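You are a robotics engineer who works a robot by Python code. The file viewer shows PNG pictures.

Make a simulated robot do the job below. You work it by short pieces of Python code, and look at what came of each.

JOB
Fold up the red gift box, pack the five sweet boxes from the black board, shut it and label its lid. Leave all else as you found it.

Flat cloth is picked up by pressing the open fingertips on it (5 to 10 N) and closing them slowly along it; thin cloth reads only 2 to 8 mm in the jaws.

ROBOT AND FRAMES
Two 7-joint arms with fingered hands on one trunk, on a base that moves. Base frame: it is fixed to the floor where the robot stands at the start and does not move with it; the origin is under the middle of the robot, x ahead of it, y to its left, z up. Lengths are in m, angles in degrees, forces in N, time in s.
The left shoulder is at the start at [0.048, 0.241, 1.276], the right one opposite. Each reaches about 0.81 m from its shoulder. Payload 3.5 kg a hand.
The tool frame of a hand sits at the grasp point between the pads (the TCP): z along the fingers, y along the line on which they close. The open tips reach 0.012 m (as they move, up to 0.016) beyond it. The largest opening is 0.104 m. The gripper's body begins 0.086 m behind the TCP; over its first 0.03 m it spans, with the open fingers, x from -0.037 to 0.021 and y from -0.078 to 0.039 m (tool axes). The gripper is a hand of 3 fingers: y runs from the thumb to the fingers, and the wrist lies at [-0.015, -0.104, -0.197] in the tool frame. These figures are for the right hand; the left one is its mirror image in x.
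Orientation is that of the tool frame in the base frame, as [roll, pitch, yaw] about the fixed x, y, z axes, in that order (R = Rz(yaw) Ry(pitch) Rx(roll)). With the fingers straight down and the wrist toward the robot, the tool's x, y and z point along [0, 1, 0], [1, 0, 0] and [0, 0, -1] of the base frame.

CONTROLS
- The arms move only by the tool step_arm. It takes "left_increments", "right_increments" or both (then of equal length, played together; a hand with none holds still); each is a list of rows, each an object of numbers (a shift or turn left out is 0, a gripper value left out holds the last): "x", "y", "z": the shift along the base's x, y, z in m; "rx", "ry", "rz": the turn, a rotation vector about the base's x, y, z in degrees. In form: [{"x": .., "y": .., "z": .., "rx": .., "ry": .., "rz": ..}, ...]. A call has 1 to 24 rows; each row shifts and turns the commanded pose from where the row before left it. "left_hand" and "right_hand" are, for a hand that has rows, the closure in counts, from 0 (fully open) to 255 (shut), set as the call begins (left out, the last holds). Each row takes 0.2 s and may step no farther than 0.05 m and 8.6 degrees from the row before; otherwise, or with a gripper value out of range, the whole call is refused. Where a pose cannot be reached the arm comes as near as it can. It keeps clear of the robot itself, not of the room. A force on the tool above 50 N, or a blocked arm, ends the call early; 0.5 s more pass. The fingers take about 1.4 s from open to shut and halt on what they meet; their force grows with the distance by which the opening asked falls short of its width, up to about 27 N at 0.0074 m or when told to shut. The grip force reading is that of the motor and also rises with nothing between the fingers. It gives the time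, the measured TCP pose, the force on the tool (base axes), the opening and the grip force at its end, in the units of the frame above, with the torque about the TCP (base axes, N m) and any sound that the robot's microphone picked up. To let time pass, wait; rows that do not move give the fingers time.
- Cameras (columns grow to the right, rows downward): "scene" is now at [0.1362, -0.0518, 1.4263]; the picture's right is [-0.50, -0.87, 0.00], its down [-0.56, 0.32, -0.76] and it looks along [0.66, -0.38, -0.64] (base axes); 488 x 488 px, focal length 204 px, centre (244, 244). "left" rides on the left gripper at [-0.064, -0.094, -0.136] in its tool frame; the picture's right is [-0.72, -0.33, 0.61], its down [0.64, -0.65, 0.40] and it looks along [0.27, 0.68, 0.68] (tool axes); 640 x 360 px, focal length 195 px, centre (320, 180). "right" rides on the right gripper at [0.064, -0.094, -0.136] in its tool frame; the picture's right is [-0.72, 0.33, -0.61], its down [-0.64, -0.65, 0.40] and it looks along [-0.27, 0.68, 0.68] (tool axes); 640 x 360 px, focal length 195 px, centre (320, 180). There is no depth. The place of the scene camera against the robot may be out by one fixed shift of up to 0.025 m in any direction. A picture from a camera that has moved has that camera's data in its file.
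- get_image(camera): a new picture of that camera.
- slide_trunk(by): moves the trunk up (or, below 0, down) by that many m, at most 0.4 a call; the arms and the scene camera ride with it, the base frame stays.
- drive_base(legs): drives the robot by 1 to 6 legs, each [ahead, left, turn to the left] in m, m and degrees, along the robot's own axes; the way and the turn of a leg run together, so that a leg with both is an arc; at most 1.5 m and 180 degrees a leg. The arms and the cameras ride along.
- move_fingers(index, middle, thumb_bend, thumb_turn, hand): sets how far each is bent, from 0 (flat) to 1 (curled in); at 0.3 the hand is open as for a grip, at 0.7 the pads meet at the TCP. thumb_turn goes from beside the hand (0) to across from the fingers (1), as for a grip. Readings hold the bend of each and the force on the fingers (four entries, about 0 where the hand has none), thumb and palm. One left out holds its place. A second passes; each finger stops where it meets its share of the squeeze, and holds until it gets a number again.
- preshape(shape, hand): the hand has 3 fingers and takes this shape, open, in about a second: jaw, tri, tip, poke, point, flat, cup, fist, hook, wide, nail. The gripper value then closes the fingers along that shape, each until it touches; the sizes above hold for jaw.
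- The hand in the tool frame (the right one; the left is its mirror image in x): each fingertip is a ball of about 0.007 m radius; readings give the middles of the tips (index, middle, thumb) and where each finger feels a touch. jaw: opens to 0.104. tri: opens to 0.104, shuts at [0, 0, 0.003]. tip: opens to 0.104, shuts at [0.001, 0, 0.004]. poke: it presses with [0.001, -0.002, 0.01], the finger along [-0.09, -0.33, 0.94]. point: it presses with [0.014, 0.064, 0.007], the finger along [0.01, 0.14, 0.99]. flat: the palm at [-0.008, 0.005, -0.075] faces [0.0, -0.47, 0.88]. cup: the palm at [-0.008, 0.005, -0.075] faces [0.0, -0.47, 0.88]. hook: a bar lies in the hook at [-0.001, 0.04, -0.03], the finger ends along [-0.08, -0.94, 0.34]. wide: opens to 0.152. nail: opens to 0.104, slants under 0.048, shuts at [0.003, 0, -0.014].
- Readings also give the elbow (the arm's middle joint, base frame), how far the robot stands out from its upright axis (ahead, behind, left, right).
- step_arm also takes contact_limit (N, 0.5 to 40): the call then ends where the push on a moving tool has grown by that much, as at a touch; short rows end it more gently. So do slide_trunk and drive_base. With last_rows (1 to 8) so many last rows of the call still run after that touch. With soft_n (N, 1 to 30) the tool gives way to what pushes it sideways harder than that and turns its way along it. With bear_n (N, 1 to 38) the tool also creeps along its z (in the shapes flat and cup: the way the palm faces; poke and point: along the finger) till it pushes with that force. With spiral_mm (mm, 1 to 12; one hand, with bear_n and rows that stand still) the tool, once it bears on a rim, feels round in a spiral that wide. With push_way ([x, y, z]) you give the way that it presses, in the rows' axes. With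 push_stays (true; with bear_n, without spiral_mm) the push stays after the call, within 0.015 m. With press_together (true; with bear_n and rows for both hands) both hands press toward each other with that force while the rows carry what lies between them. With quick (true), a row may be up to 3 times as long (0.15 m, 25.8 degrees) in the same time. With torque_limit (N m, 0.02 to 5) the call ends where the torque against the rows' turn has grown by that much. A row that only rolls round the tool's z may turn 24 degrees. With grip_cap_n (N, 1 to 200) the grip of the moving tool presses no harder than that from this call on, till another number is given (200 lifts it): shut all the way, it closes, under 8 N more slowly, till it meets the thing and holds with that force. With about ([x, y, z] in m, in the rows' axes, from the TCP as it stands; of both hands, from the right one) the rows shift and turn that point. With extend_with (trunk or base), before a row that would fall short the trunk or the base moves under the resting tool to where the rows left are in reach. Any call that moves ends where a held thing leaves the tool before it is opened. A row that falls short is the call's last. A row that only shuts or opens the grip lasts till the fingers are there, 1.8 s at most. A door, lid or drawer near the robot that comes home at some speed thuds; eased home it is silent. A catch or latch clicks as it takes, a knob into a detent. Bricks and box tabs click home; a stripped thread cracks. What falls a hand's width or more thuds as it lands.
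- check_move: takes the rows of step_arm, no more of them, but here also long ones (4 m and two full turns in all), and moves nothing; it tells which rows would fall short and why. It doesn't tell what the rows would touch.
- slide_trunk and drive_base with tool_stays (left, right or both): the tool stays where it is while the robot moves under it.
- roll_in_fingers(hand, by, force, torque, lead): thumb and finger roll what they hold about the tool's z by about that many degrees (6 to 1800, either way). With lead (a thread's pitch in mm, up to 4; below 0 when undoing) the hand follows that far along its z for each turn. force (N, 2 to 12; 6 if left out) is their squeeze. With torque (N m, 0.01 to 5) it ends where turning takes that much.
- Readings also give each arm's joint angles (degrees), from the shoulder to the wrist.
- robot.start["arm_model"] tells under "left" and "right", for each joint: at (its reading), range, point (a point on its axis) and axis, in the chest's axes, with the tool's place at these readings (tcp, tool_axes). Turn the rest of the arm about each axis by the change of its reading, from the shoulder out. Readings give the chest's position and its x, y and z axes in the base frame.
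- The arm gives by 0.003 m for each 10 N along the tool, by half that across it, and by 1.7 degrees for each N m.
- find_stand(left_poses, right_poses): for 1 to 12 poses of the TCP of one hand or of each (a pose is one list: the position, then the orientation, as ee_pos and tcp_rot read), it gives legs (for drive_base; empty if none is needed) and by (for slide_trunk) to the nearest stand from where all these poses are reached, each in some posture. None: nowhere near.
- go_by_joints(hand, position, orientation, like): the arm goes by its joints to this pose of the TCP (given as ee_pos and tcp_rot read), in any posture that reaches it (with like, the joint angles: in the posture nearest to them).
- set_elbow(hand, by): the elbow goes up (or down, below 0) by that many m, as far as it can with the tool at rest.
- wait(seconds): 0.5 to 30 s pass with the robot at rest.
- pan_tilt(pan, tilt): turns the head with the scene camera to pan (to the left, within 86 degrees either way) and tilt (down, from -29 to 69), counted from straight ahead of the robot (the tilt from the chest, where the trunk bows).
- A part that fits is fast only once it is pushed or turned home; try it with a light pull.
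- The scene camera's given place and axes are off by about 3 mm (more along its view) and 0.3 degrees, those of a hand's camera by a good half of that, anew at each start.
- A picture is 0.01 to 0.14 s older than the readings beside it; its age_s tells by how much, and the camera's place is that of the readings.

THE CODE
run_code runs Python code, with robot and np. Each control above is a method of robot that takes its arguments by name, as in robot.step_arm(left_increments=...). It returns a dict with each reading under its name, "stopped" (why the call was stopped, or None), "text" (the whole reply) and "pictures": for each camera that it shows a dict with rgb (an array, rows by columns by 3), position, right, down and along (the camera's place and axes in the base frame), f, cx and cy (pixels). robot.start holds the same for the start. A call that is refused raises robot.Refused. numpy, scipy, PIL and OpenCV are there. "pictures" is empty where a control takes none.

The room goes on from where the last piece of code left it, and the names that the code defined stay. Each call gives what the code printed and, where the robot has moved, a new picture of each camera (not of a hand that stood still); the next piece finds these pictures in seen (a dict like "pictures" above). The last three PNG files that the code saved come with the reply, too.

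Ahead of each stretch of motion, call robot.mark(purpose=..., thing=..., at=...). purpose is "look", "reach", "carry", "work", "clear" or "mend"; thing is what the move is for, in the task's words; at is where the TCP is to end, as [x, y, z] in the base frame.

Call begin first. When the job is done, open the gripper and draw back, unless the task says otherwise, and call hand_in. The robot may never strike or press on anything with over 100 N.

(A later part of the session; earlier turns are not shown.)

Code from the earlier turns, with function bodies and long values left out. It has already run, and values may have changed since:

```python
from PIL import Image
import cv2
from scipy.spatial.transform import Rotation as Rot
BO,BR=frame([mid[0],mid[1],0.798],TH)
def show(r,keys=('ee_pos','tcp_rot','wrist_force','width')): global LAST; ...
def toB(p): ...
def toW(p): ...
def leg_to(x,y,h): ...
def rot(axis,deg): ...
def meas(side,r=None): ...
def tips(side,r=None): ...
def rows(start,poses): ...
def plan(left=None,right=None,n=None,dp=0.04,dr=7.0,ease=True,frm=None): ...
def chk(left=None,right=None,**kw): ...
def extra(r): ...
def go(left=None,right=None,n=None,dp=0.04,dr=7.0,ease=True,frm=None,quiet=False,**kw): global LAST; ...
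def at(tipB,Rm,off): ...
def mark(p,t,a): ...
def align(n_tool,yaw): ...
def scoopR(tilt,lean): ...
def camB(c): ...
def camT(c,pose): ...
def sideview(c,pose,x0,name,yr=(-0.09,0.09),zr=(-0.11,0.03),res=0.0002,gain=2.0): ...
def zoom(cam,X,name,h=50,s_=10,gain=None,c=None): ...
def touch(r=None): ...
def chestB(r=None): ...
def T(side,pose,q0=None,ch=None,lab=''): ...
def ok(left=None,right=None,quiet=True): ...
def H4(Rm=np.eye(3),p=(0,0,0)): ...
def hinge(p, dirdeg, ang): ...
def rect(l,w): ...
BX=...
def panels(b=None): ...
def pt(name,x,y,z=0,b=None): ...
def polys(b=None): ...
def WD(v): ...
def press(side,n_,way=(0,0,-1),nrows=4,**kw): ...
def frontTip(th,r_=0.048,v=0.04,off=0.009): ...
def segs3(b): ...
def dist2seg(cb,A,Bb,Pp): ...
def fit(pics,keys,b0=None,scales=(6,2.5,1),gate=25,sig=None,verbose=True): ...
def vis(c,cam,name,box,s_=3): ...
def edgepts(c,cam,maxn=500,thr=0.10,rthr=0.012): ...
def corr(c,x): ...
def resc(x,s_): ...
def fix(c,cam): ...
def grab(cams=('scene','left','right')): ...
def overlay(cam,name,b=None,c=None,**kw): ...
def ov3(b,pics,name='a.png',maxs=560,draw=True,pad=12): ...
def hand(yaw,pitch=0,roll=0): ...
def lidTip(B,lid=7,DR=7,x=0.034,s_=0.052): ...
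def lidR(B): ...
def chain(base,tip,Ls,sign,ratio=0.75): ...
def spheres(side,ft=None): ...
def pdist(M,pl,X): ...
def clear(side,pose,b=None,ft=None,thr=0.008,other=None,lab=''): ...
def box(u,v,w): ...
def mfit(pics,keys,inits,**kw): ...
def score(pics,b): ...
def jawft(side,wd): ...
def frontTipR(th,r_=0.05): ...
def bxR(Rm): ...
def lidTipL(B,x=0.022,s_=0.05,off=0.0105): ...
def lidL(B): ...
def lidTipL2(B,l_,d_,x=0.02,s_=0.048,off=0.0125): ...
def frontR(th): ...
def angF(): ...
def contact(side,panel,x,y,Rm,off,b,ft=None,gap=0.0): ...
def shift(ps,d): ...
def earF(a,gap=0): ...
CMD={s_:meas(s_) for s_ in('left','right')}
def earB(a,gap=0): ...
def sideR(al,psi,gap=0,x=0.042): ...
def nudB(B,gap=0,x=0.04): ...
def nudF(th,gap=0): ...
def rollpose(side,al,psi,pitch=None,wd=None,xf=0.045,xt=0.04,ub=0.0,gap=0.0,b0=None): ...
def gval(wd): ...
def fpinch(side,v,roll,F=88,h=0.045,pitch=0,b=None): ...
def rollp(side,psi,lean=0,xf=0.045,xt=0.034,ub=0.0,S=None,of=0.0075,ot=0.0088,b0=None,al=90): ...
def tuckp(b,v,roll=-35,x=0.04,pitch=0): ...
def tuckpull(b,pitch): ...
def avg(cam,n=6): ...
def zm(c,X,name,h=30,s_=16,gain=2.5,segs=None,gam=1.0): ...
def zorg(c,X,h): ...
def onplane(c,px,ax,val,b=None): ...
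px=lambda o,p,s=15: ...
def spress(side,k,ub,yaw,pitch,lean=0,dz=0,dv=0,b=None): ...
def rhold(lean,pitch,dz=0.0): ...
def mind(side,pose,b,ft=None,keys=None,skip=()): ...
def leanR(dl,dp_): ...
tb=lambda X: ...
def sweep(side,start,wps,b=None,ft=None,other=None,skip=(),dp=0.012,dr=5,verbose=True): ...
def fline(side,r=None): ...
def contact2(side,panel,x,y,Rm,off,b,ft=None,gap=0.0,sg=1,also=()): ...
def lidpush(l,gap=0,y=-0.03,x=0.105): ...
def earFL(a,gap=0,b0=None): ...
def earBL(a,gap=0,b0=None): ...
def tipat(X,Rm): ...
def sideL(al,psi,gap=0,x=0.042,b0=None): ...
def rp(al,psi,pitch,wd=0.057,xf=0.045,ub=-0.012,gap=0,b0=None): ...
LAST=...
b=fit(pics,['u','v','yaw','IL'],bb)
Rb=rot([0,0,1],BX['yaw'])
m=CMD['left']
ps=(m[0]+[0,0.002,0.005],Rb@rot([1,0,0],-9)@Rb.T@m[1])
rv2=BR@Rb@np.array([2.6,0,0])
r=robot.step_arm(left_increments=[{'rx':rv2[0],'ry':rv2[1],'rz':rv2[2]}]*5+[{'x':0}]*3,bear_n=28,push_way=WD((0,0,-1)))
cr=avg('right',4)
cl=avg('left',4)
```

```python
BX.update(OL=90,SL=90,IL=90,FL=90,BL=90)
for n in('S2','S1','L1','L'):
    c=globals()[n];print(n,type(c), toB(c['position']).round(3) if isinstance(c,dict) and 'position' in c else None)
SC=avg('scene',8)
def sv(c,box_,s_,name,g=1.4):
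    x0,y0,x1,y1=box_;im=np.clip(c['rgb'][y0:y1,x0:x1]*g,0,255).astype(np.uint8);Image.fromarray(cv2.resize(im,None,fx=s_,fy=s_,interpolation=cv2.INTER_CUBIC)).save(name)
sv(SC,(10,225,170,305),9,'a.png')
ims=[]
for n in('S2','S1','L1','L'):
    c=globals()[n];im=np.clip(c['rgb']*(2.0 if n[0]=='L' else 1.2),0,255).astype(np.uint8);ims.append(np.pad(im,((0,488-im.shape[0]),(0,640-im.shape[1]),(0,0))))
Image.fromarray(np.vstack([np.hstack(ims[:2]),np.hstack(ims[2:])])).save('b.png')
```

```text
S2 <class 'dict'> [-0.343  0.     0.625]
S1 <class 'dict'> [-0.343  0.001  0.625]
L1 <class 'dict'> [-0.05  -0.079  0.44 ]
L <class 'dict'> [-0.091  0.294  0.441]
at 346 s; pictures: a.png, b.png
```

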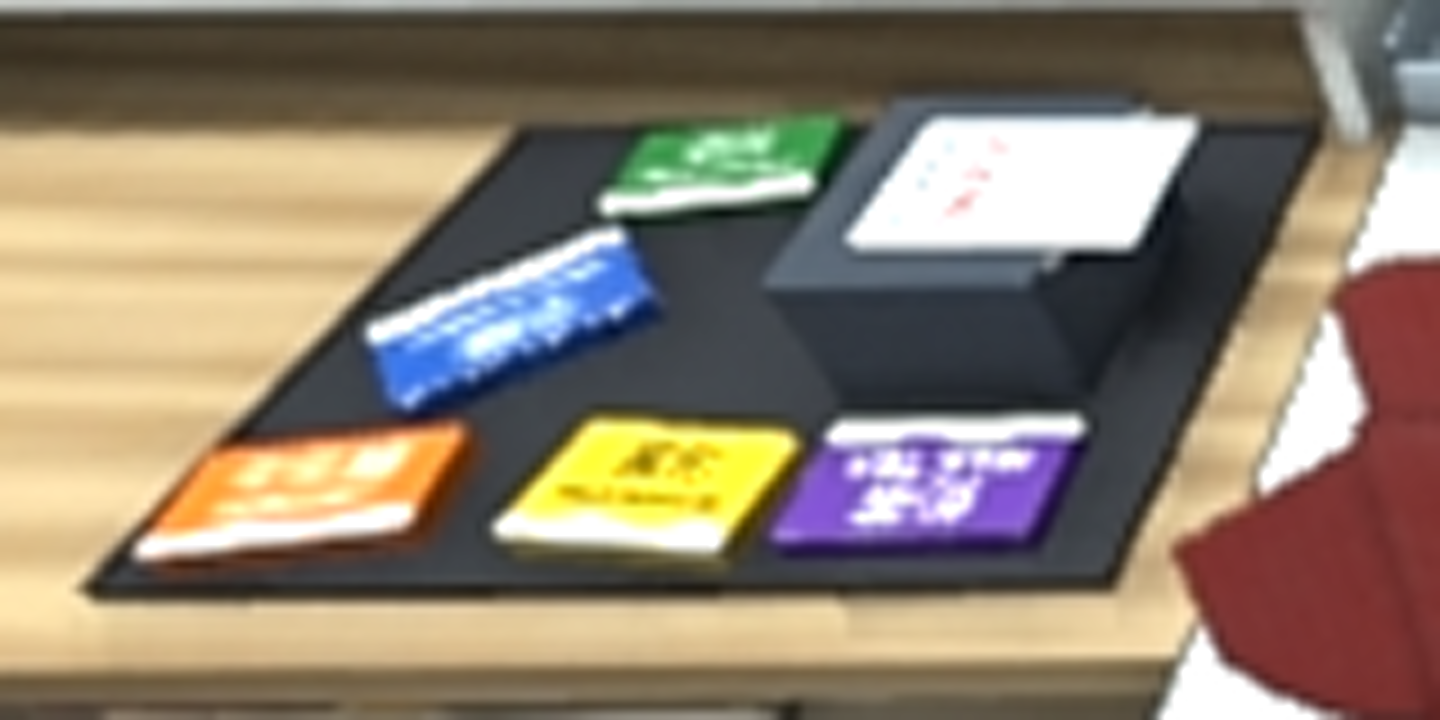

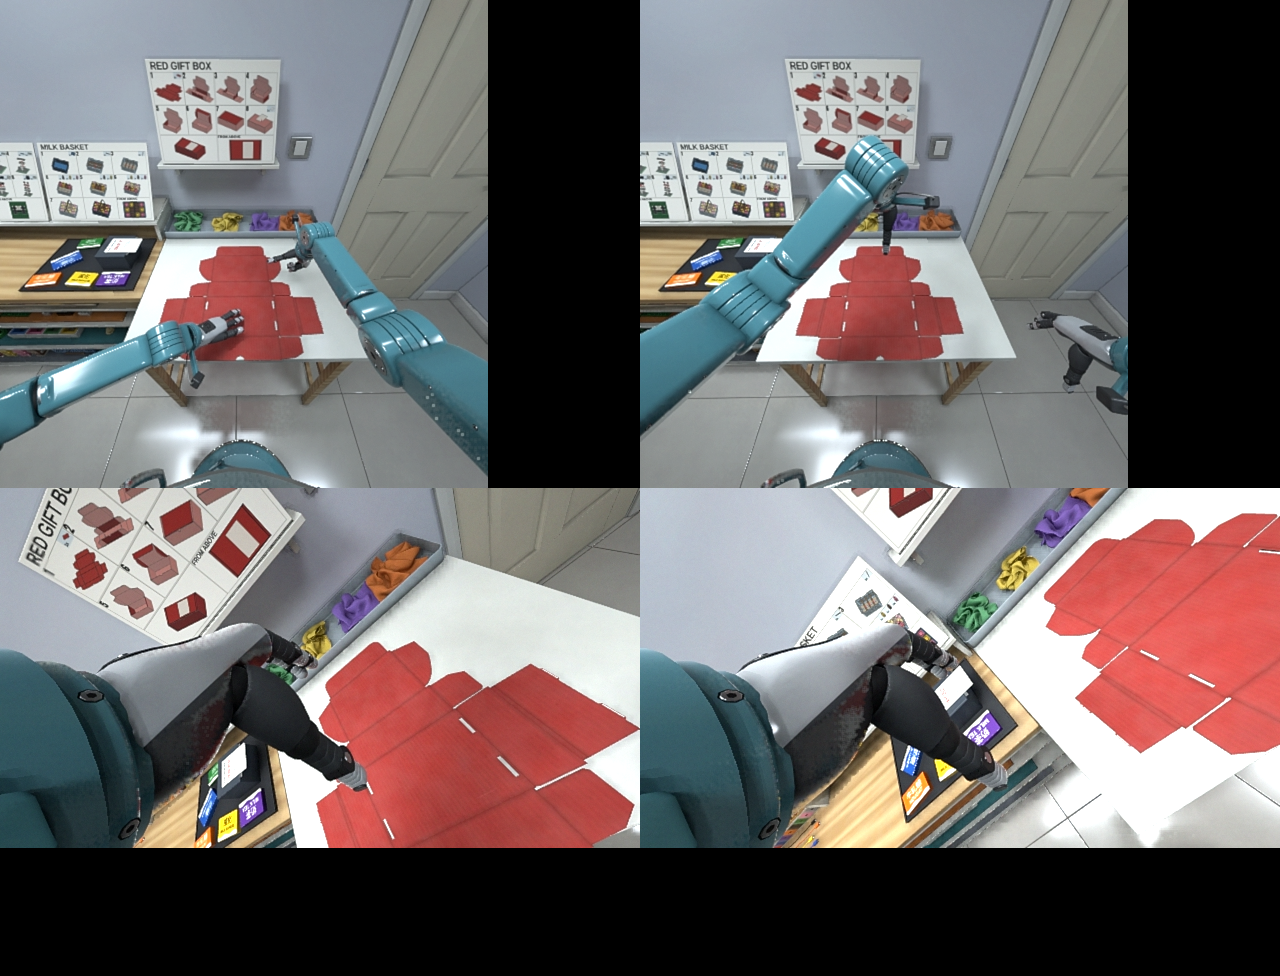

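```python
cb=camB(SC)
def bp(c,p,w):
    cb=camB(c);d=cb['along']+cb['right']*(p[0]-cb['cx'])/cb['f']+cb['down']*(p[1]-cb['cy'])/cb['f']
    return cb['position']+d*(w-cb['position'][2])/d[2]
Z=dict(purple=[(770,540),(1030,535),(1088,415),(828,415)],yellow=[(490,532),(722,552),(802,432),(588,415)],orange=[(128,558),(410,528),(470,420),(218,445)],blue=[(398,410),(660,298),(620,225),(360,328)],green=[(595,212),(812,192),(845,112),(642,125)])
SW={}
def rectfit(P):
    c=P.mean(0);a=(P[0]-P[1]+P[3]-P[2])/2;b_=(P[3]-P[0]+P[2]-P[1])/2
    y=(np.degrees(np.arctan2(a[1],a[0]))-90)*0.7+0.3*np.degrees(np.arctan2(b_[1],b_[0]))
    return c,np.linalg.norm(a),np.linalg.norm(b_),y
for k,v in Z.items():
    P=np.array([bp(SC,np.array([10,225])+np.array(p)/9,0.018) for p in v]);SW[k]=rectfit(P);print(k,SW[k][0].round(3),np.round(SW[k][1:],3))
for w in(0.05,0.07,0.09):
    P=np.array([bp(SC,np.array([10,225])+np.array(p)/9,w) for p in[(843,245),(1135,250),(1200,118),(935,118)]]);print('label',w,rectfit(P))
print('block foot',bp(SC,np.array([10,225])+np.array((1085,400))/9,0.004),[bp(SC,np.array([10,225])+np.array((1030,285))/9,w).round(3) for w in(0.05,0.06,0.07,0.08)])
def wpose(ps): return toW(ps[0]).tolist()+Rot.from_matrix(BR@ps[1]).as_euler('xyz',degrees=True).tolist()
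Lp=[(np.array([s[0][0],s[0][1],0.014]),hand(s[3])) for s in SW.values()]+[(np.array([-0.02,0.2+dv,0.02]),hand(-90)) for dv in(-0.04,0.04)]
r=robot.find_stand(left_poses=[wpose(p) for p in Lp]);print(r['text'])
```

```text
purple [0.138 0.478 0.018] [0.107 0.065 1.977]
yellow [0.135 0.591 0.018] [ 0.098  0.062 -4.301]
orange [0.133 0.731 0.018] [0.101 0.058 8.648]
blue [0.232 0.71  0.018] [ 0.1    0.069 42.619]
green [0.337 0.673 0.018] [0.098 0.064 8.882]
label 0.05 (array([0.2851, 0.487 , 0.05  ]), np.float64(0.12950714025983348), np.float64(0.08915746408706339), np.float64(-0.25544903406989355))
label 0.07 (array([0.263 , 0.4696, 0.07  ]), np.float64(0.12497864196393701), np.float64(0.08603987981043847), np.float64(-0.2554490340699025))
label 0.09 (array([0.2409, 0.4523, 0.09  ]), np.float64(0.1204501436680406), np.float64(0.0829222955338136), np.float64(-0.2554490340699242))
block foot [0.191 0.44  0.004] [array([0.217, 0.458, 0.05 ]), array([0.207, 0.449, 0.06 ]), array([0.197, 0.441, 0.07 ]), array([0.188, 0.433, 0.08 ])]
legs: [[0.075, 0.3, 0.0]]
by: -0.3
at 346 s; pictures: scene
```

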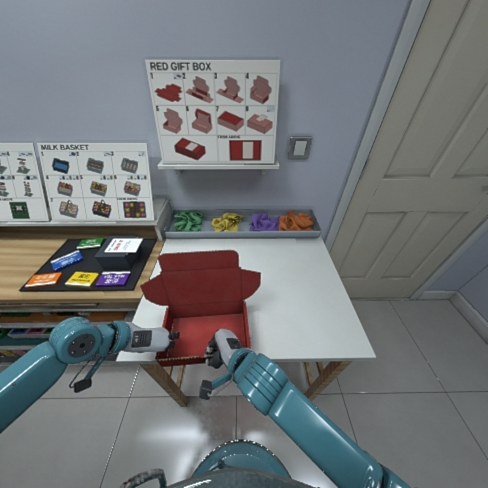

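```python
sv(SC,(100,330,340,488),6,'a.png',1.3)
for p in((181,403),(186,402),(306,402),(238,440),(200,455),(275,455)): print(p,bp(SC,p,-0.798).round(3),bp(SC,p,-0.70).round(3))
print(toB([*LAST['robot x, y, heading'][:2],0.798]),chestB()[0])
def chest_at(u,v,h,dz=0,bow=0):
    cp_,C=chestB();x0=toB([*LAST['robot x, y, heading'][:2],0.798]);h0=LAST['robot x, y, heading'][2]-5.95;Rz=rot([0,0,1],h-h0)
    return Rz@(cp_-x0)+[u,v,dz],Rz@C
for st in((-0.39,0.40,-10),(-0.37,0.46,-15)):
    ch=chest_at(*st);print(st)
    for k,ps in zip(list(SW)+['boxR','boxL'],Lp): T('left',ps,q0=[20,35,-30,90,50,-60,0],ch=ch,lab=k)
```

```text
(181, 403) [-0.093  0.341 -0.798] [-0.11   0.317 -0.7  ]
(186, 402) [-0.089  0.314 -0.798] [-0.106  0.291 -0.7  ]
(306, 402) [-0.092 -0.358 -0.798] [-0.109 -0.334 -0.7  ]
(238, 440) [-0.244  0.02  -0.798] [-0.251  0.018 -0.7  ]
(200, 455) [-0.295  0.203 -0.798] [-0.299  0.189 -0.7  ]
(275, 455) [-0.297 -0.16  -0.798] [-0.3  -0.15 -0.7 ]
[-0.4911  0.002   0.    ] [-0.4656 -0.0002  0.4791]
(-0.39, 0.4, -10)
purple [ 23.  16. -34.  90.  -4. -71.  48.] e 0.0 0.0 margin 39 elbow [-0.18  0.67  0.21] wrist [0.03 0.47 0.21]
yellow [ 15.  32. -25.  96.  13. -61.  35.] e 0.0 0.0 margin 48 elbow [-0.21  0.76  0.22] wrist [0.03 0.6  0.21]
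orange [  6.  42. -13.  94.  20. -55.  38.] e 0.0 0.0 margin 50 elbow [-0.24  0.82  0.25] wrist [0.03 0.72 0.21]
blue [ 33.  22. -16.  64.  -6. -69.  63.] e 0.0 0.0 margin 45 elbow [-0.13  0.7   0.24] wrist [0.16 0.64 0.21]
green [ 63.  22. -72.  21.  53. -31.  31.] e 0.026 0.9 margin 19 elbow [-0.04  0.67  0.33] wrist [0.23 0.66 0.21]
boxR [ 48.  -9. -71.  57.  53. -49. -26.] e 0.0 0.0 margin 14 elbow [-0.11  0.52  0.27] wrist [-0.02  0.26  0.22]
boxL [ 40.   6. -64.  78.  49. -56. -26.] e 0.0 0.0 margin 29 elbow [-0.12  0.6   0.24] wrist [-0.02  0.34  0.22]
(-0.37, 0.46, -15)
purple [ 20.  12. -35.  93. -10. -76.  54.] e 0.0 0.0 margin 35 elbow [-0.15  0.7   0.2 ] wrist [0.03 0.47 0.21]
yellow [ 10.  29. -25. 104.   4. -67.  43.] e 0.0 0.0 margin 40 elbow [-0.18  0.8   0.21] wrist [0.03 0.6  0.21]
orange [ -3.  40. -10. 105.  11. -61.  48.] e 0.0 0.0 margin 39 elbow [-0.22  0.86  0.24] wrist [0.03 0.72 0.21]
blue [ 25.  21. -13.  77. -10. -78.  67.] e 0.0 0.0 margin 37 elbow [-0.12  0.74  0.22] wrist [0.16 0.64 0.21]
green [ 47.  21. -24.  41.  14. -46.  31.] e 0.0 0.0 margin 39 elbow [-0.03  0.72  0.29] wrist [0.23 0.66 0.21]
boxR [ 50. -15. -73.  48.  52. -45. -20.] e 0.0 0.0 margin 8 elbow [-0.09  0.52  0.29] wrist [-0.02  0.26  0.22]
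boxL [ 41.   1. -66.  74.  44. -54. -17.] e 0.0 0.0 margin 24 elbow [-0.09  0.61  0.24] wrist [-0.02  0.34  0.22]
at 346 s; pictures: a.png
```

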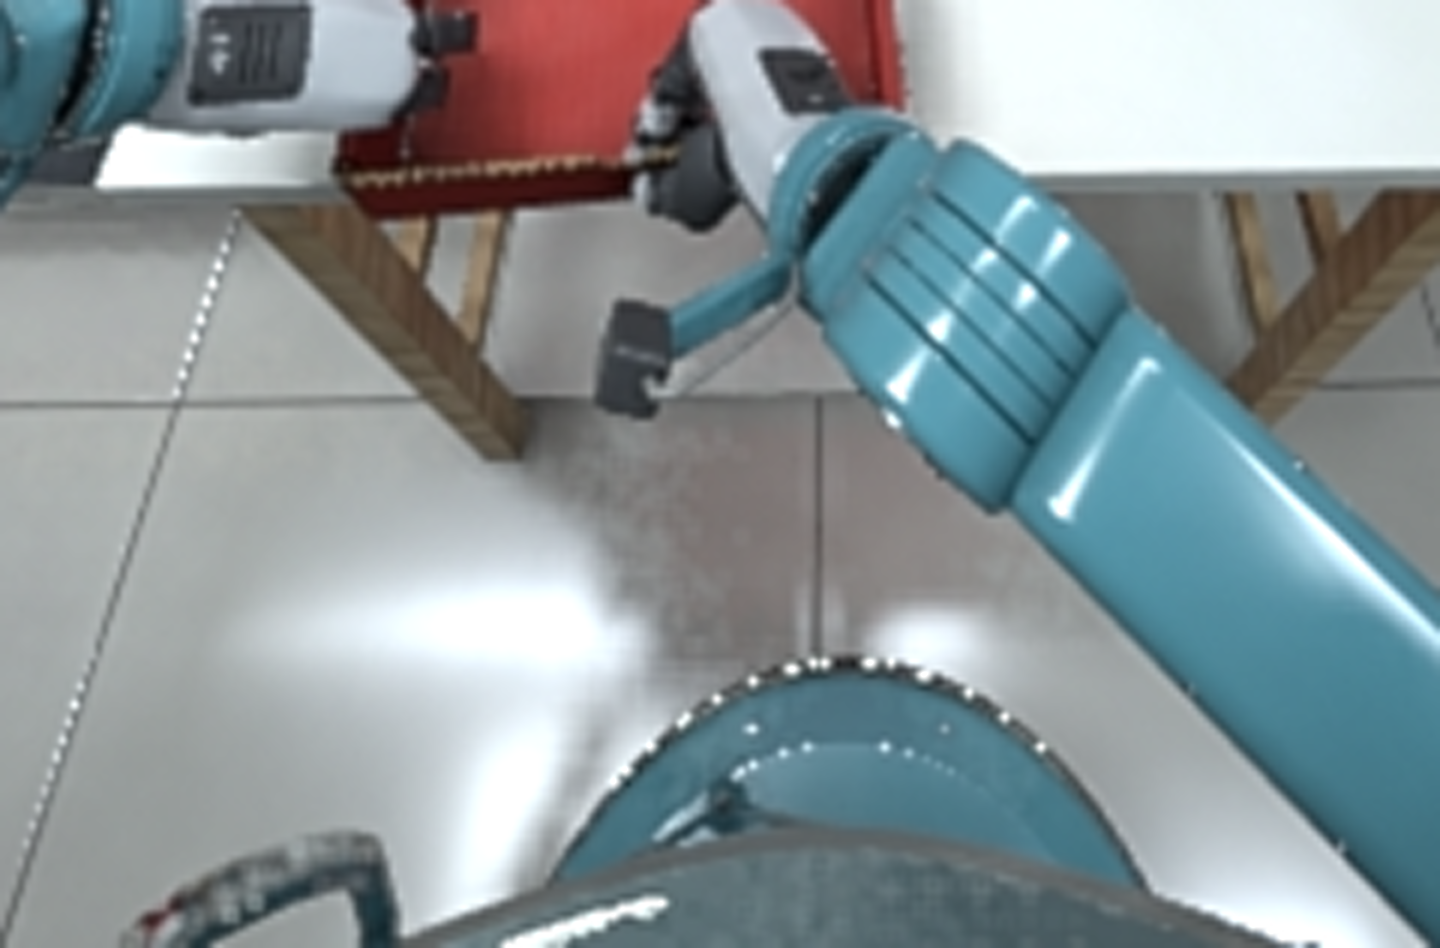

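```python
r=robot.step_arm(left_increments=[{'x':0}]*3,bear_n=1.5,push_way=WD((0,0,-1)));extra(r);show(r);CMD['left']=meas('left')
m=CMD['right']=meas('right')
r1=(m[0]+[-0.008,-0.012,0.055],m[1]);RPK=(np.array([-0.19,-0.13,0.17]),hand(20,10,15));T('right',RPK)
c=sweep('right',shift(m,(-0.002,-0.002,0.01)),[r1,RPK],ft=jawft('right',0.035),other=(meas('left'),None))
if c>=4 and ok(None,[r1,RPK]):
    mark('clear','red gift box',RPK[0])
    r=robot.step_arm(right_increments=[{'x':0}],right_hand=168);LAST=r
    r=go(None,[r1,RPK],dp=0.035)
pics=grab();b=fit(pics,['u','v','yaw','F','B','lid']);ov3(b,pics,'a.png')
```

```text
>> left joints allow a turn about the tool's z of: [220.0, -70.0]
  >> stops so far: 1, the hardest at 79 N
t 347.2 stopped: None
L B [-0.0992  0.2107  0.0406] z [ 0.41  0.05 -0.91] y [ 0.06 -1.   -0.03] F [ 1.5 -0.3  2.3] w 0.01 ff [14.9, 8.1, 0.0, 0.0, 22.5, 0.1] q [  4.  43. -24. 112.  59. -54. -70.]
R B [-0.1467  0.0771  0.0426] z [-0.04  0.5  -0.87] y [1.   0.09 0.  ] F [ 0.1 -0.9  0.4] w 0.0 ff [19.1, 4.1, 0.0, 0.0, 23.6, 0.0] q [  6.   7. -50. 107.  -5. -57.  58.]
 [ -0.  55. -34. 144.  17. -60.  51.] e 0.05 6.7 margin 0 elbow [-0.43 -0.48  0.29] wrist [-0.3  -0.22  0.34]
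[(13, 'F', 'thumb2', '1/22'), (34, 'SR', 'middletip', '10/22'), (35, 'IR', 'middletip', '10/22'), (38, 'OR', 'middletip', '11/22'), (39, 'base', 'middletip', '1/22'), (41, 'FR', 'middletip', '10/22')]
['right hand would fall short: row 5, 6 (row 5: joint 4 at its end (1 is at the shoulder); short by 0.009 m and 1.0 degrees; the last pose is in reach with the trunk moved by 0.05 m; with extend_with the robot looks for a place from which the rows are in reach)', 'right fingertips at the last pose, as now bent (base frame): [[0.388, -0.501, 0.966], [0.397, -0.515, 0.963], [0.381, -0.511, 0.963]]']
{'u': -0.0777, 'v': 0.0979, 'yaw': 3.5, 'F': 85.3, 'B': 87.1, 'lid': -7.4} inl [0.74, 0.37, 0.38] cost 1116.4
at 347 s; pictures: scene, a.png
```

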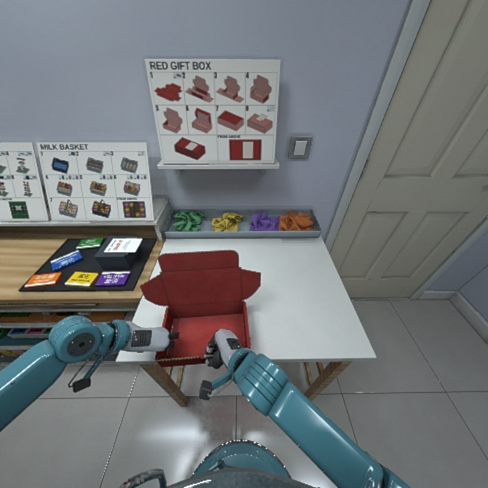

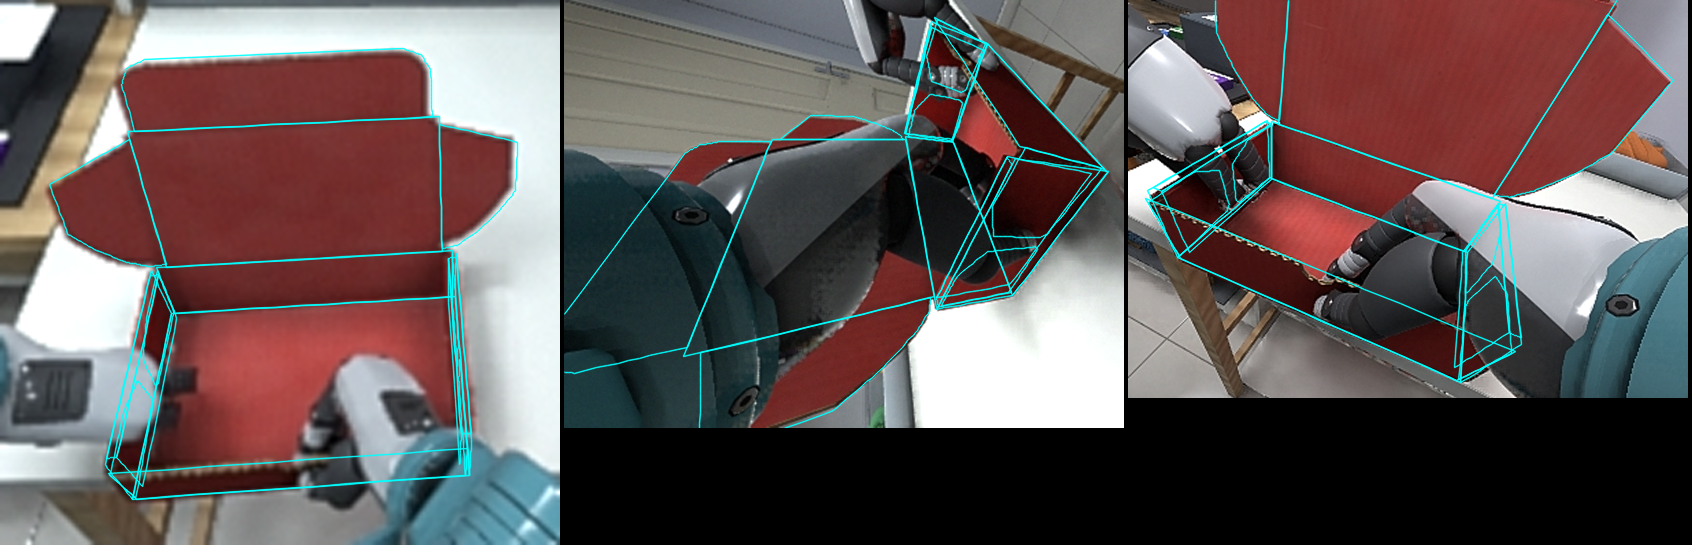

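```python
BX.update(b)
r2=(np.array([-0.16,-0.10,0.105]),hand(20,8,15));RPK=(np.array([-0.15,-0.30,0.10]),hand(40,15,0));T('right',r2);T('right',RPK)
c=sweep('right',shift(m,(-0.002,-0.002,0.01)),[r1,r2,RPK],ft=jawft('right',0.035),other=(meas('left'),None))
ml=CMD['left'];Rz=rot([0,0,1],-3.5);c0=np.array([BX['u'],BX['v'],0]);tgt=np.array([-0.035,0.2,0])
LD=(Rz@(ml[0]-c0)+tgt+[0,0,0.001],Rz@ml[1]);T('left',LD)
if c>=4 and ok(None,[r1,r2,RPK]) and ok([LD]):
    mark('clear','red gift box',RPK[0])
    r=robot.step_arm(right_increments=[{'x':0}],right_hand=168);LAST=r
    r=go(None,[r1,r2,RPK],dp=0.035,quiet=True)
    mark('carry','red gift box',LD[0])
    r=go([LD],None,dp=0.018);touch(r)
pics=grab();b=mfit(pics,['u','v','yaw','F','B','lid'],[dict(u=-0.035,v=0.2,yaw=0),dict(u=-0.04,v=0.2,yaw=-4)]);ov3(b,pics,'a.png')
```

```text
[  5.  44. -43. 135.  13. -57.  46.] e 0.0 0.0 margin 9 elbow [-0.42 -0.43  0.25] wrist [-0.26 -0.19  0.28]
 [-17.  86. -25. 122.  10.  -4.  49.] e 0.0 0.0 margin 22 elbow [-0.43 -0.54  0.44] wrist [-0.27 -0.4   0.26]
[(10, 'SR', 'middletip', '11/35'), (12, 'IR', 'middletip', '11/35'), (12, 'OR', 'middletip', '11/35'), (13, 'F', 'thumb2', '1/35'), (16, 'FR', 'middletip', '11/35'), (39, 'base', 'middletip', '1/35')]
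 [ 13.  50. -22.  92.  84. -56. -96.] e 0.0 0.0 margin 52 elbow [-0.39  0.47  0.28] wrist [-0.13  0.41  0.22]
  >> right joints allow a turn about the tool's z of: [130.0, 0.0]
  >> stops so far: 1, the hardest at 79 N
  >> left joints allow a turn about the tool's z of: [200.0, -90.0]
  >> stops so far: 1, the hardest at 79 N
left err mm [-0.8  1.2 -1.2] deg 0.4
t 354.1 stopped: None
L B [-0.0503  0.3151  0.0404] z [ 0.41  0.03 -0.91] y [-0.01 -1.   -0.04] F [ 0.5 -0.4  0.9] w 0.0093 ff [8.8, 6.4, 0.0, 0.0, 14.7, 0.0] q [ 13.  49. -20.  92.  83. -58. -96.]
R B [-0.1479 -0.2982  0.1005] z [ 0.2   0.17 -0.97] y [0.74 0.62 0.26] F [0.3 1.4 0.2] w 0.0364 ff [0.0, 0.1, 0.0, 0.0, 0.0, 0.0] q [-12.  86. -30. 122.  18.  -4.  41.]
['left_touch: [[-0.0063, 0.0064, 0.0018], [0.0118, 0.0061, 0.0035], [0.0007, -0.0032, 0.0006]]']
{'u': -0.0372, 'v': 0.2011, 'yaw': -1.1, 'F': 85.9, 'B': 87.4, 'lid': -6.7} [1398, 2085, 1471]
{'u': -0.0372, 'v': 0.2011, 'yaw': -1.1, 'F': 85.9, 'B': 87.4, 'lid': -6.7} [1399, 2083, 1472]
at 354 s; pictures: scene, right, left, a.png
```

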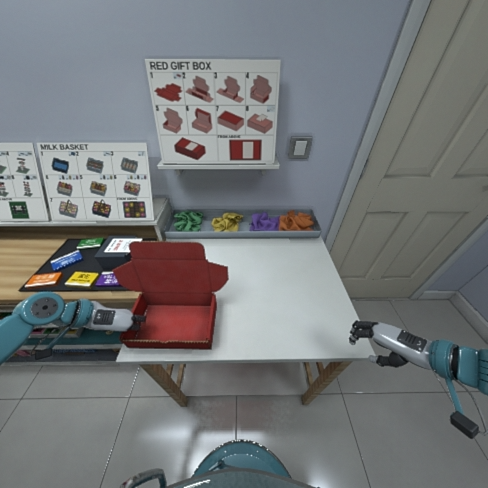

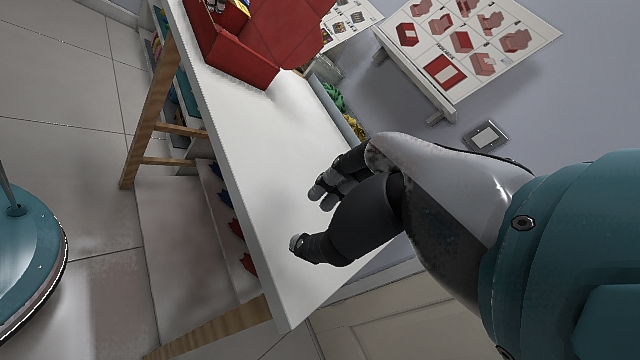

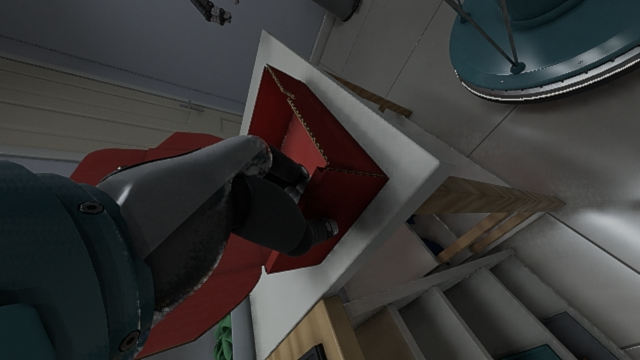

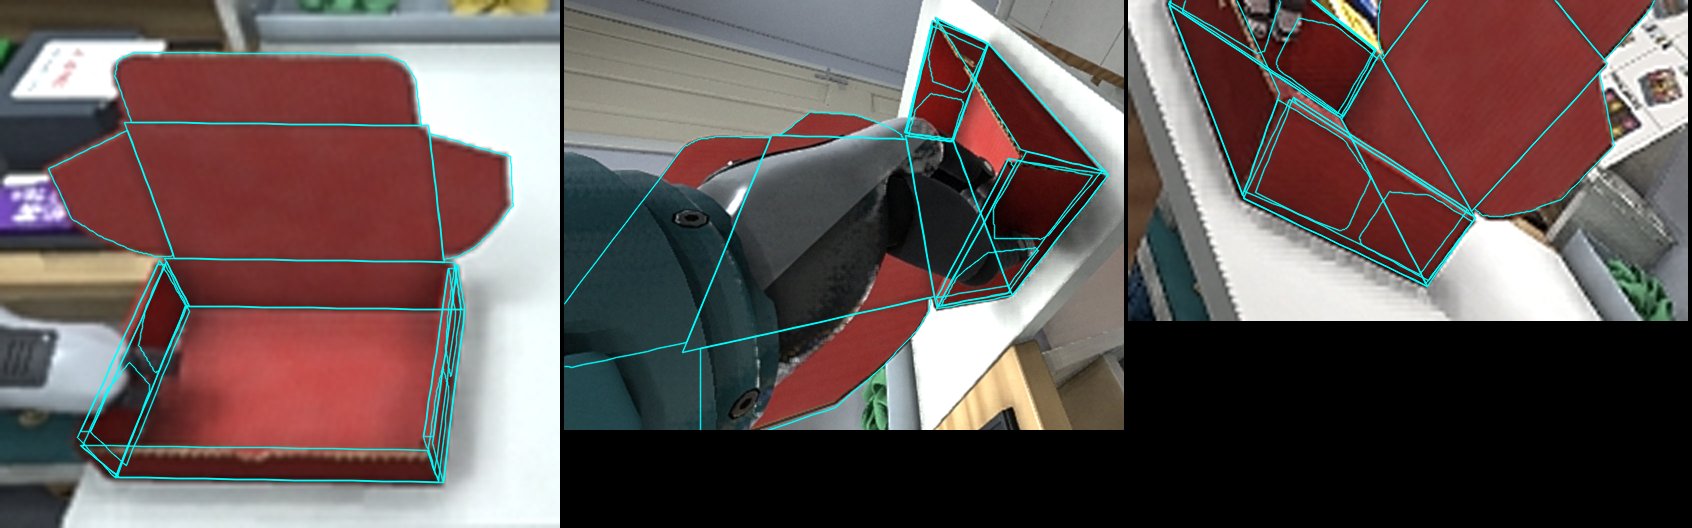

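```python
BX.update(b);m=CMD['left']=meas('left')
l1=(m[0]+[-0.018,0.0,0.06],m[1]);LPK=(np.array([-0.15,0.45,0.11]),hand(-5,8,-12));T('left',LPK)
c=sweep('left',shift(m,(-0.002,0,0.008)),[l1,LPK],ft=jawft('left',0.04))
if c>=4 and ok([l1,LPK]):
    mark('clear','red gift box',LPK[0])
    r=robot.step_arm(left_increments=[{'x':0}],left_hand=155);LAST=r;extra(r)
    r=go([l1,LPK],None,dp=0.035)
    pics=grab();b=fit(pics,['u','v','yaw']);ov3(b,pics,'a.png',draw=False);SC0=avg('scene',6);LC0=avg('left',3)
    X=toW([-0.385,0.38,0]);print(leg_to(X[0],X[1],5.95-14))
```

```text
[-31.  42.  34. 111.  75. -52. -18.] e 0.0 0.0 margin 33 elbow [-0.55  0.45  0.29] wrist [-0.28  0.5   0.29]
[(10, 'OL', 'thumb2', '1/23'), (11, 'SL', 'thumb2', '1/23'), (14, 'FL', 'thumb2', '1/23'), (14, 'IL', 'indextip', '8/23'), (23, 'BL', 'middletip', '1/23'), (26, 'F', 'index1', '1/23')]
  >> left joints allow a turn about the tool's z of: [200.0, -90.0]
  >> stops so far: 1, the hardest at 79 N
  >> left joints allow a turn about the tool's z of: [170.0, -100.0]
  >> stops so far: 1, the hardest at 79 N
left err mm [-0.4 -0.2 -2.5] deg 0.2
t 359.4 stopped: None
L B [-0.1504  0.4498  0.1075] z [ 0.11 -0.22 -0.97] y [ 0.99 -0.09  0.14] F [-0.2  0.6  0.3] w 0.0404 ff [0.0, 0.0, 0.0, 0.1, 0.0, 0.0] q [-40.  52.  31. 110.  80. -40. -15.]
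R B [-0.1478 -0.2981  0.1004] z [ 0.2   0.17 -0.97] y [0.74 0.62 0.26] F [-0.2  0.  -0.4] w 0.0364 ff [0.1, 0.0, 0.1, 0.0, 0.0, 0.1] q [-12.  86. -30. 122.  18.  -4.  41.]
{'u': -0.0403, 'v': 0.1994, 'yaw': -1.1} inl [0.84, 0.72, 0.88] cost 423.6
[0.05855101631909156, 0.38919998857377164, -13.75]
at 359 s; pictures: scene, left, a.png
```

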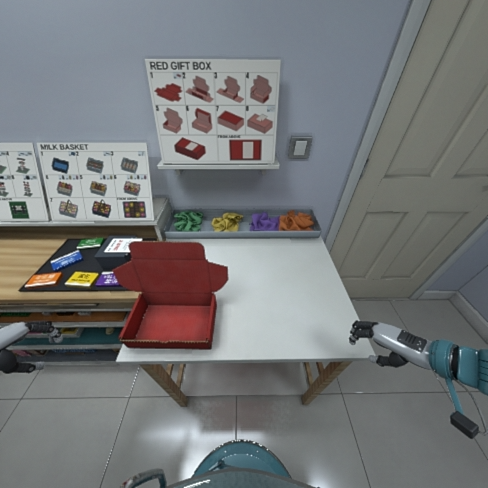

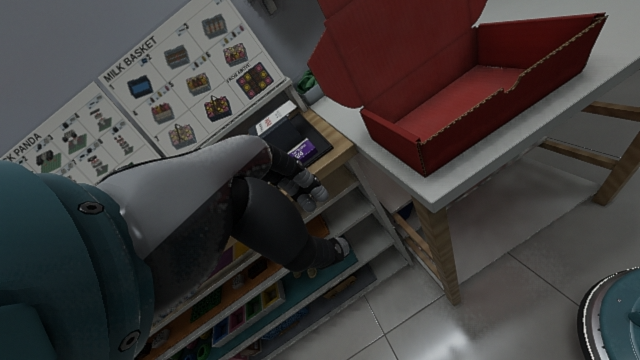

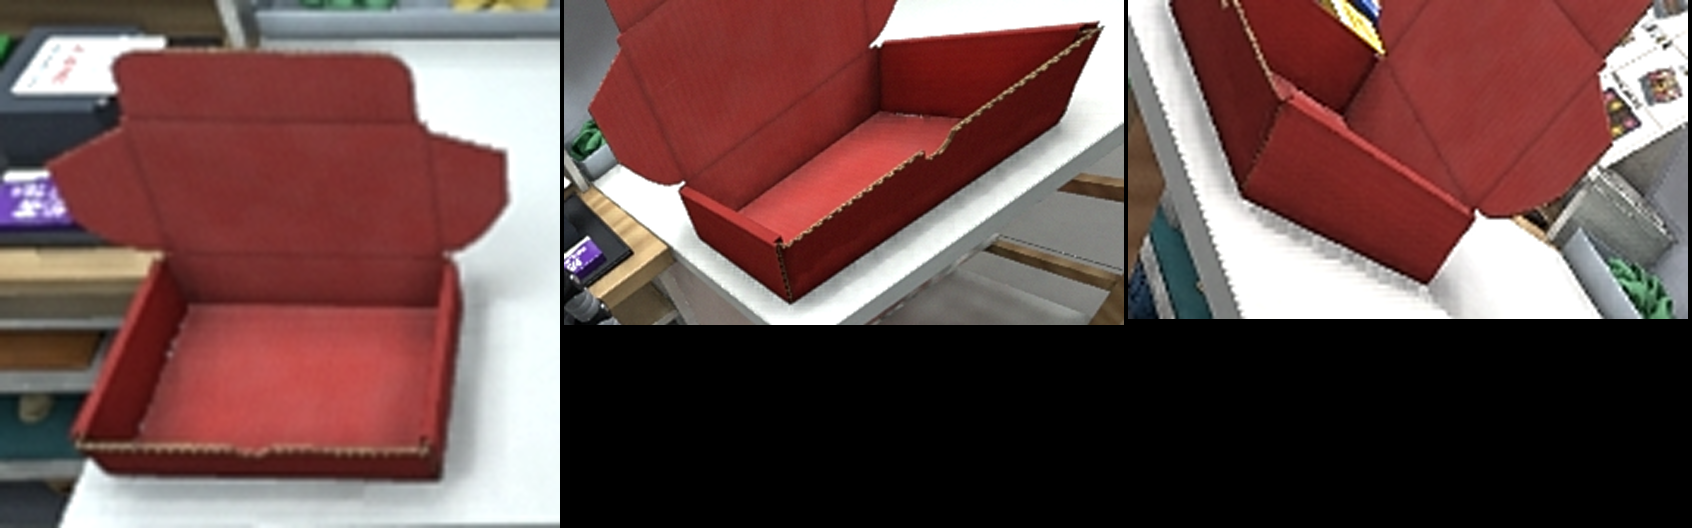

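```python
import inspect
BX.update(b)
S=avg('scene',6)
sv(S,(0,0,488,488),2.2,'a.png',1.3)
Lc=avg('left',4); sv(Lc,(0,0,640,360),1.8,'b.png',2.0)
```

```text
at 359 s; pictures: a.png, b.png
```

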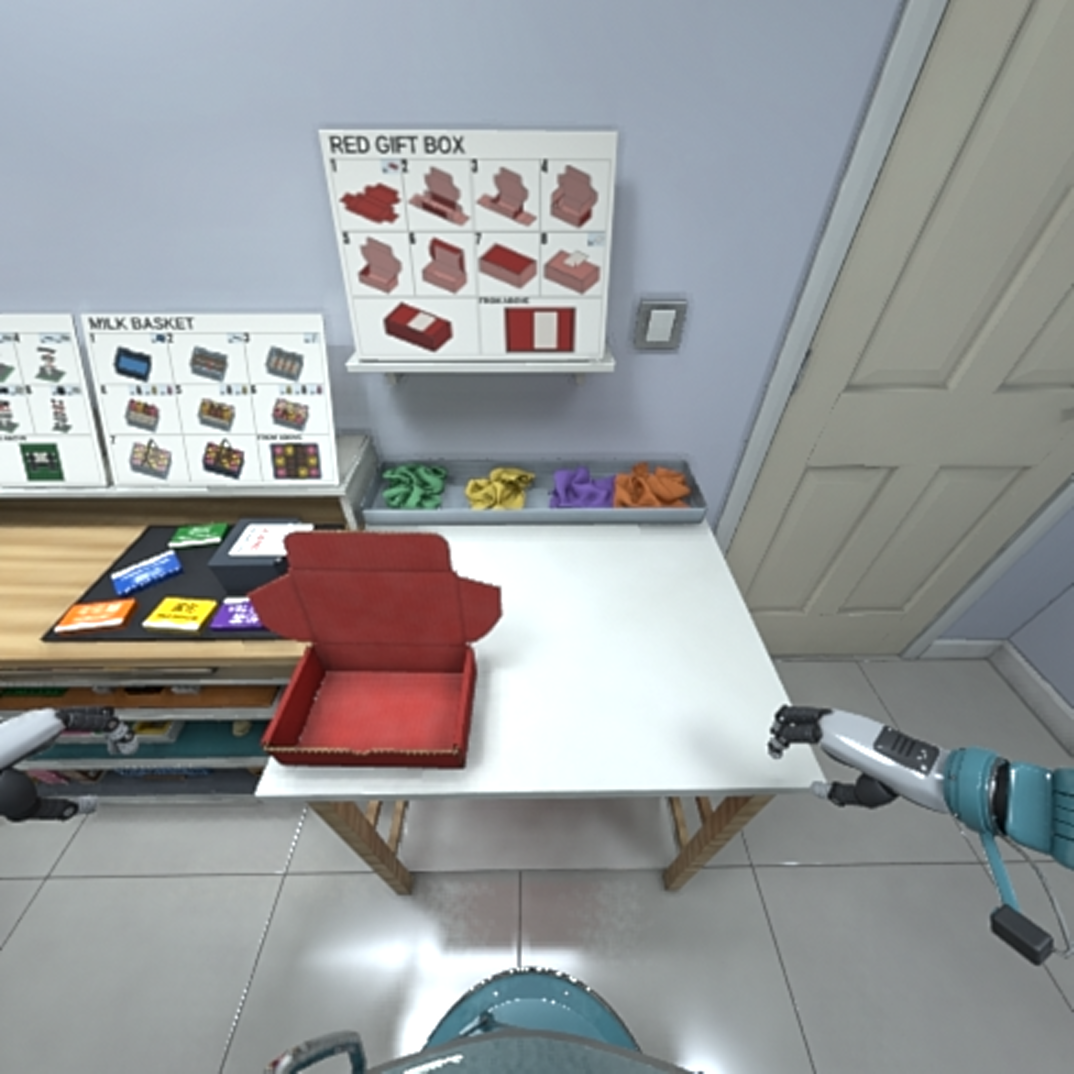

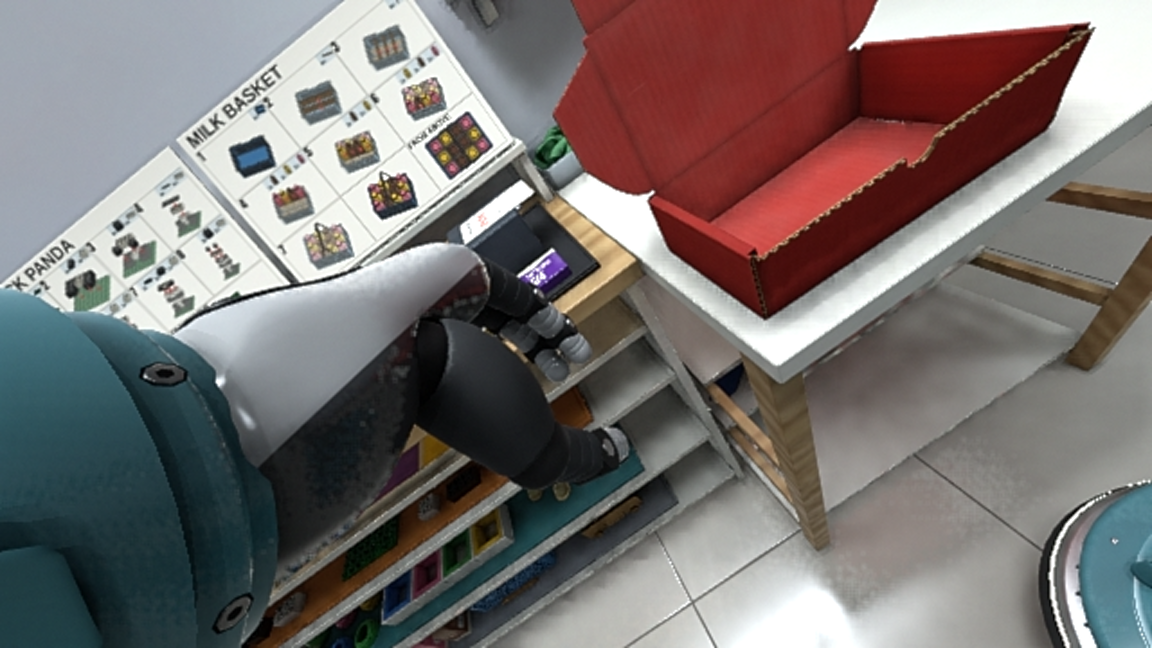

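```python
SCold=S; LCold=Lc
mark('reach','sweet boxes on the black board',[0.055,0.734,0.108])
r=robot.drive_base(legs=[[0.0586,0.3892,-13.75]])
show(r);extra(r)
for s in('left','right'): CMD[s]=meas(s)
print(r['robot x, y, heading'],toB([*r['robot x, y, heading'][:2],0.798]))
S=avg('scene',8);Lc=avg('left',6)
sv(S,(0,60,400,400),2.8,'a.png',1.3); sv(Lc,(0,0,640,360),1.8,'b.png',2.0)
```

```text
t 362.0 stopped: None
L B [0.0522 0.7331 0.1075] z [ 0.06 -0.24 -0.97] y [ 0.94 -0.32  0.13] F [-0.4 -0.8  1.2] w 0.0404 ff [0.0, 0.0, 0.0, 0.0, 0.1, 0.0] q [-40.  52.  31. 110.  80. -40. -15.]
R B [-0.1246  0.0057  0.0994] z [ 0.23  0.11 -0.97] y [0.87 0.43 0.26] F [ 0.  -0.8 -0.2] w 0.0364 ff [0.1, 0.1, 0.1, 0.0, 0.1, 0.0] q [-12.  86. -30. 122.  18.  -4.  41.]
  >> stops so far: 1, the hardest at 79 N
[0.139, -0.025, -8.0] [-0.3862  0.3786  0.    ]
at 362 s; pictures: scene, right, left, a.png, b.png
```

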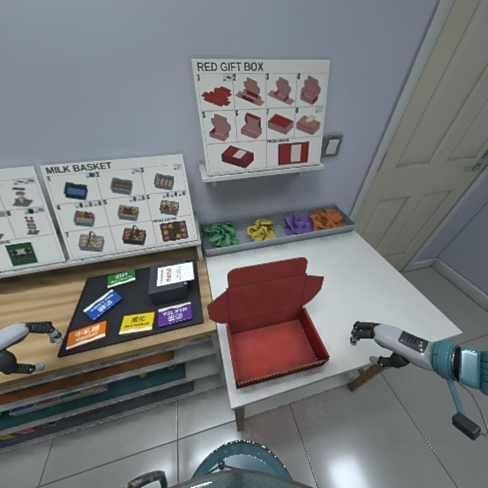

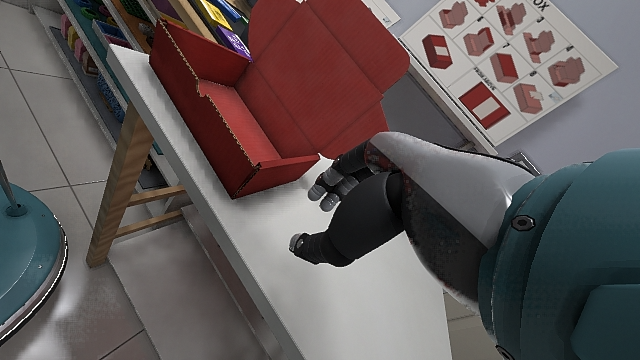

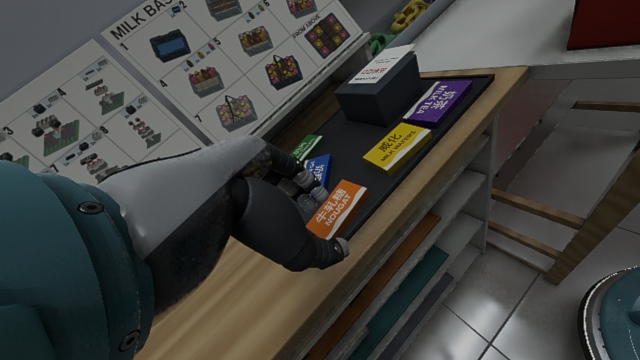

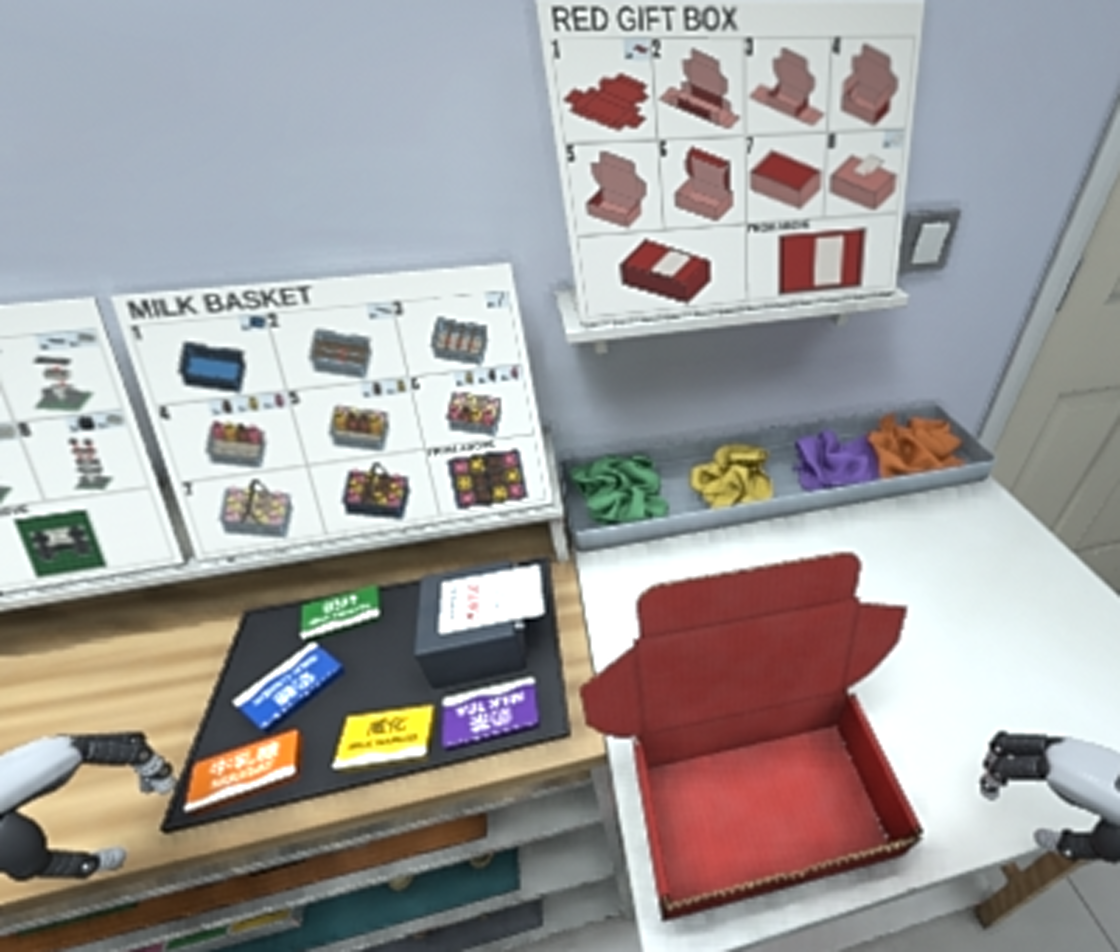

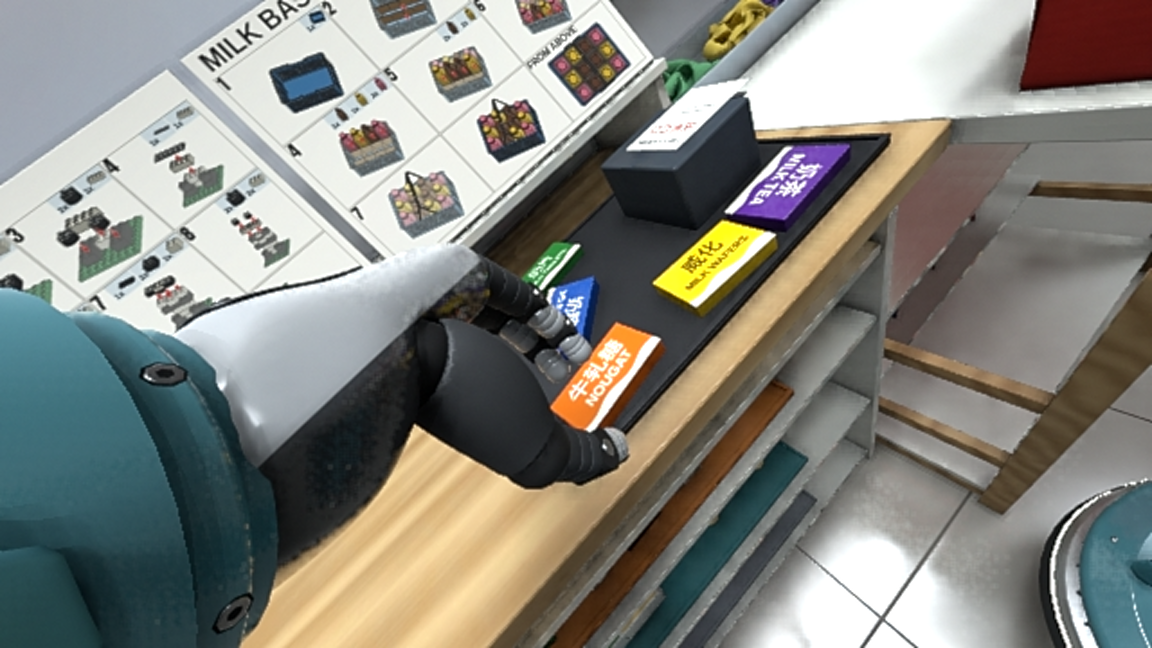

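```python
Rc=avg('right',6);S=avg('scene',16);Lc=avg('left',12)
S3,L3,R3=S,Lc,Rc
sv(S,(50,250,220,365),7,'a.png',1.4)
sv(Lc,(280,30,510,250),5,'b.png',2.0)
sv(SCold,(10,225,160,305),8,'c.png',1.4)
```

```text
at 362 s; pictures: a.png, b.png, c.png
```

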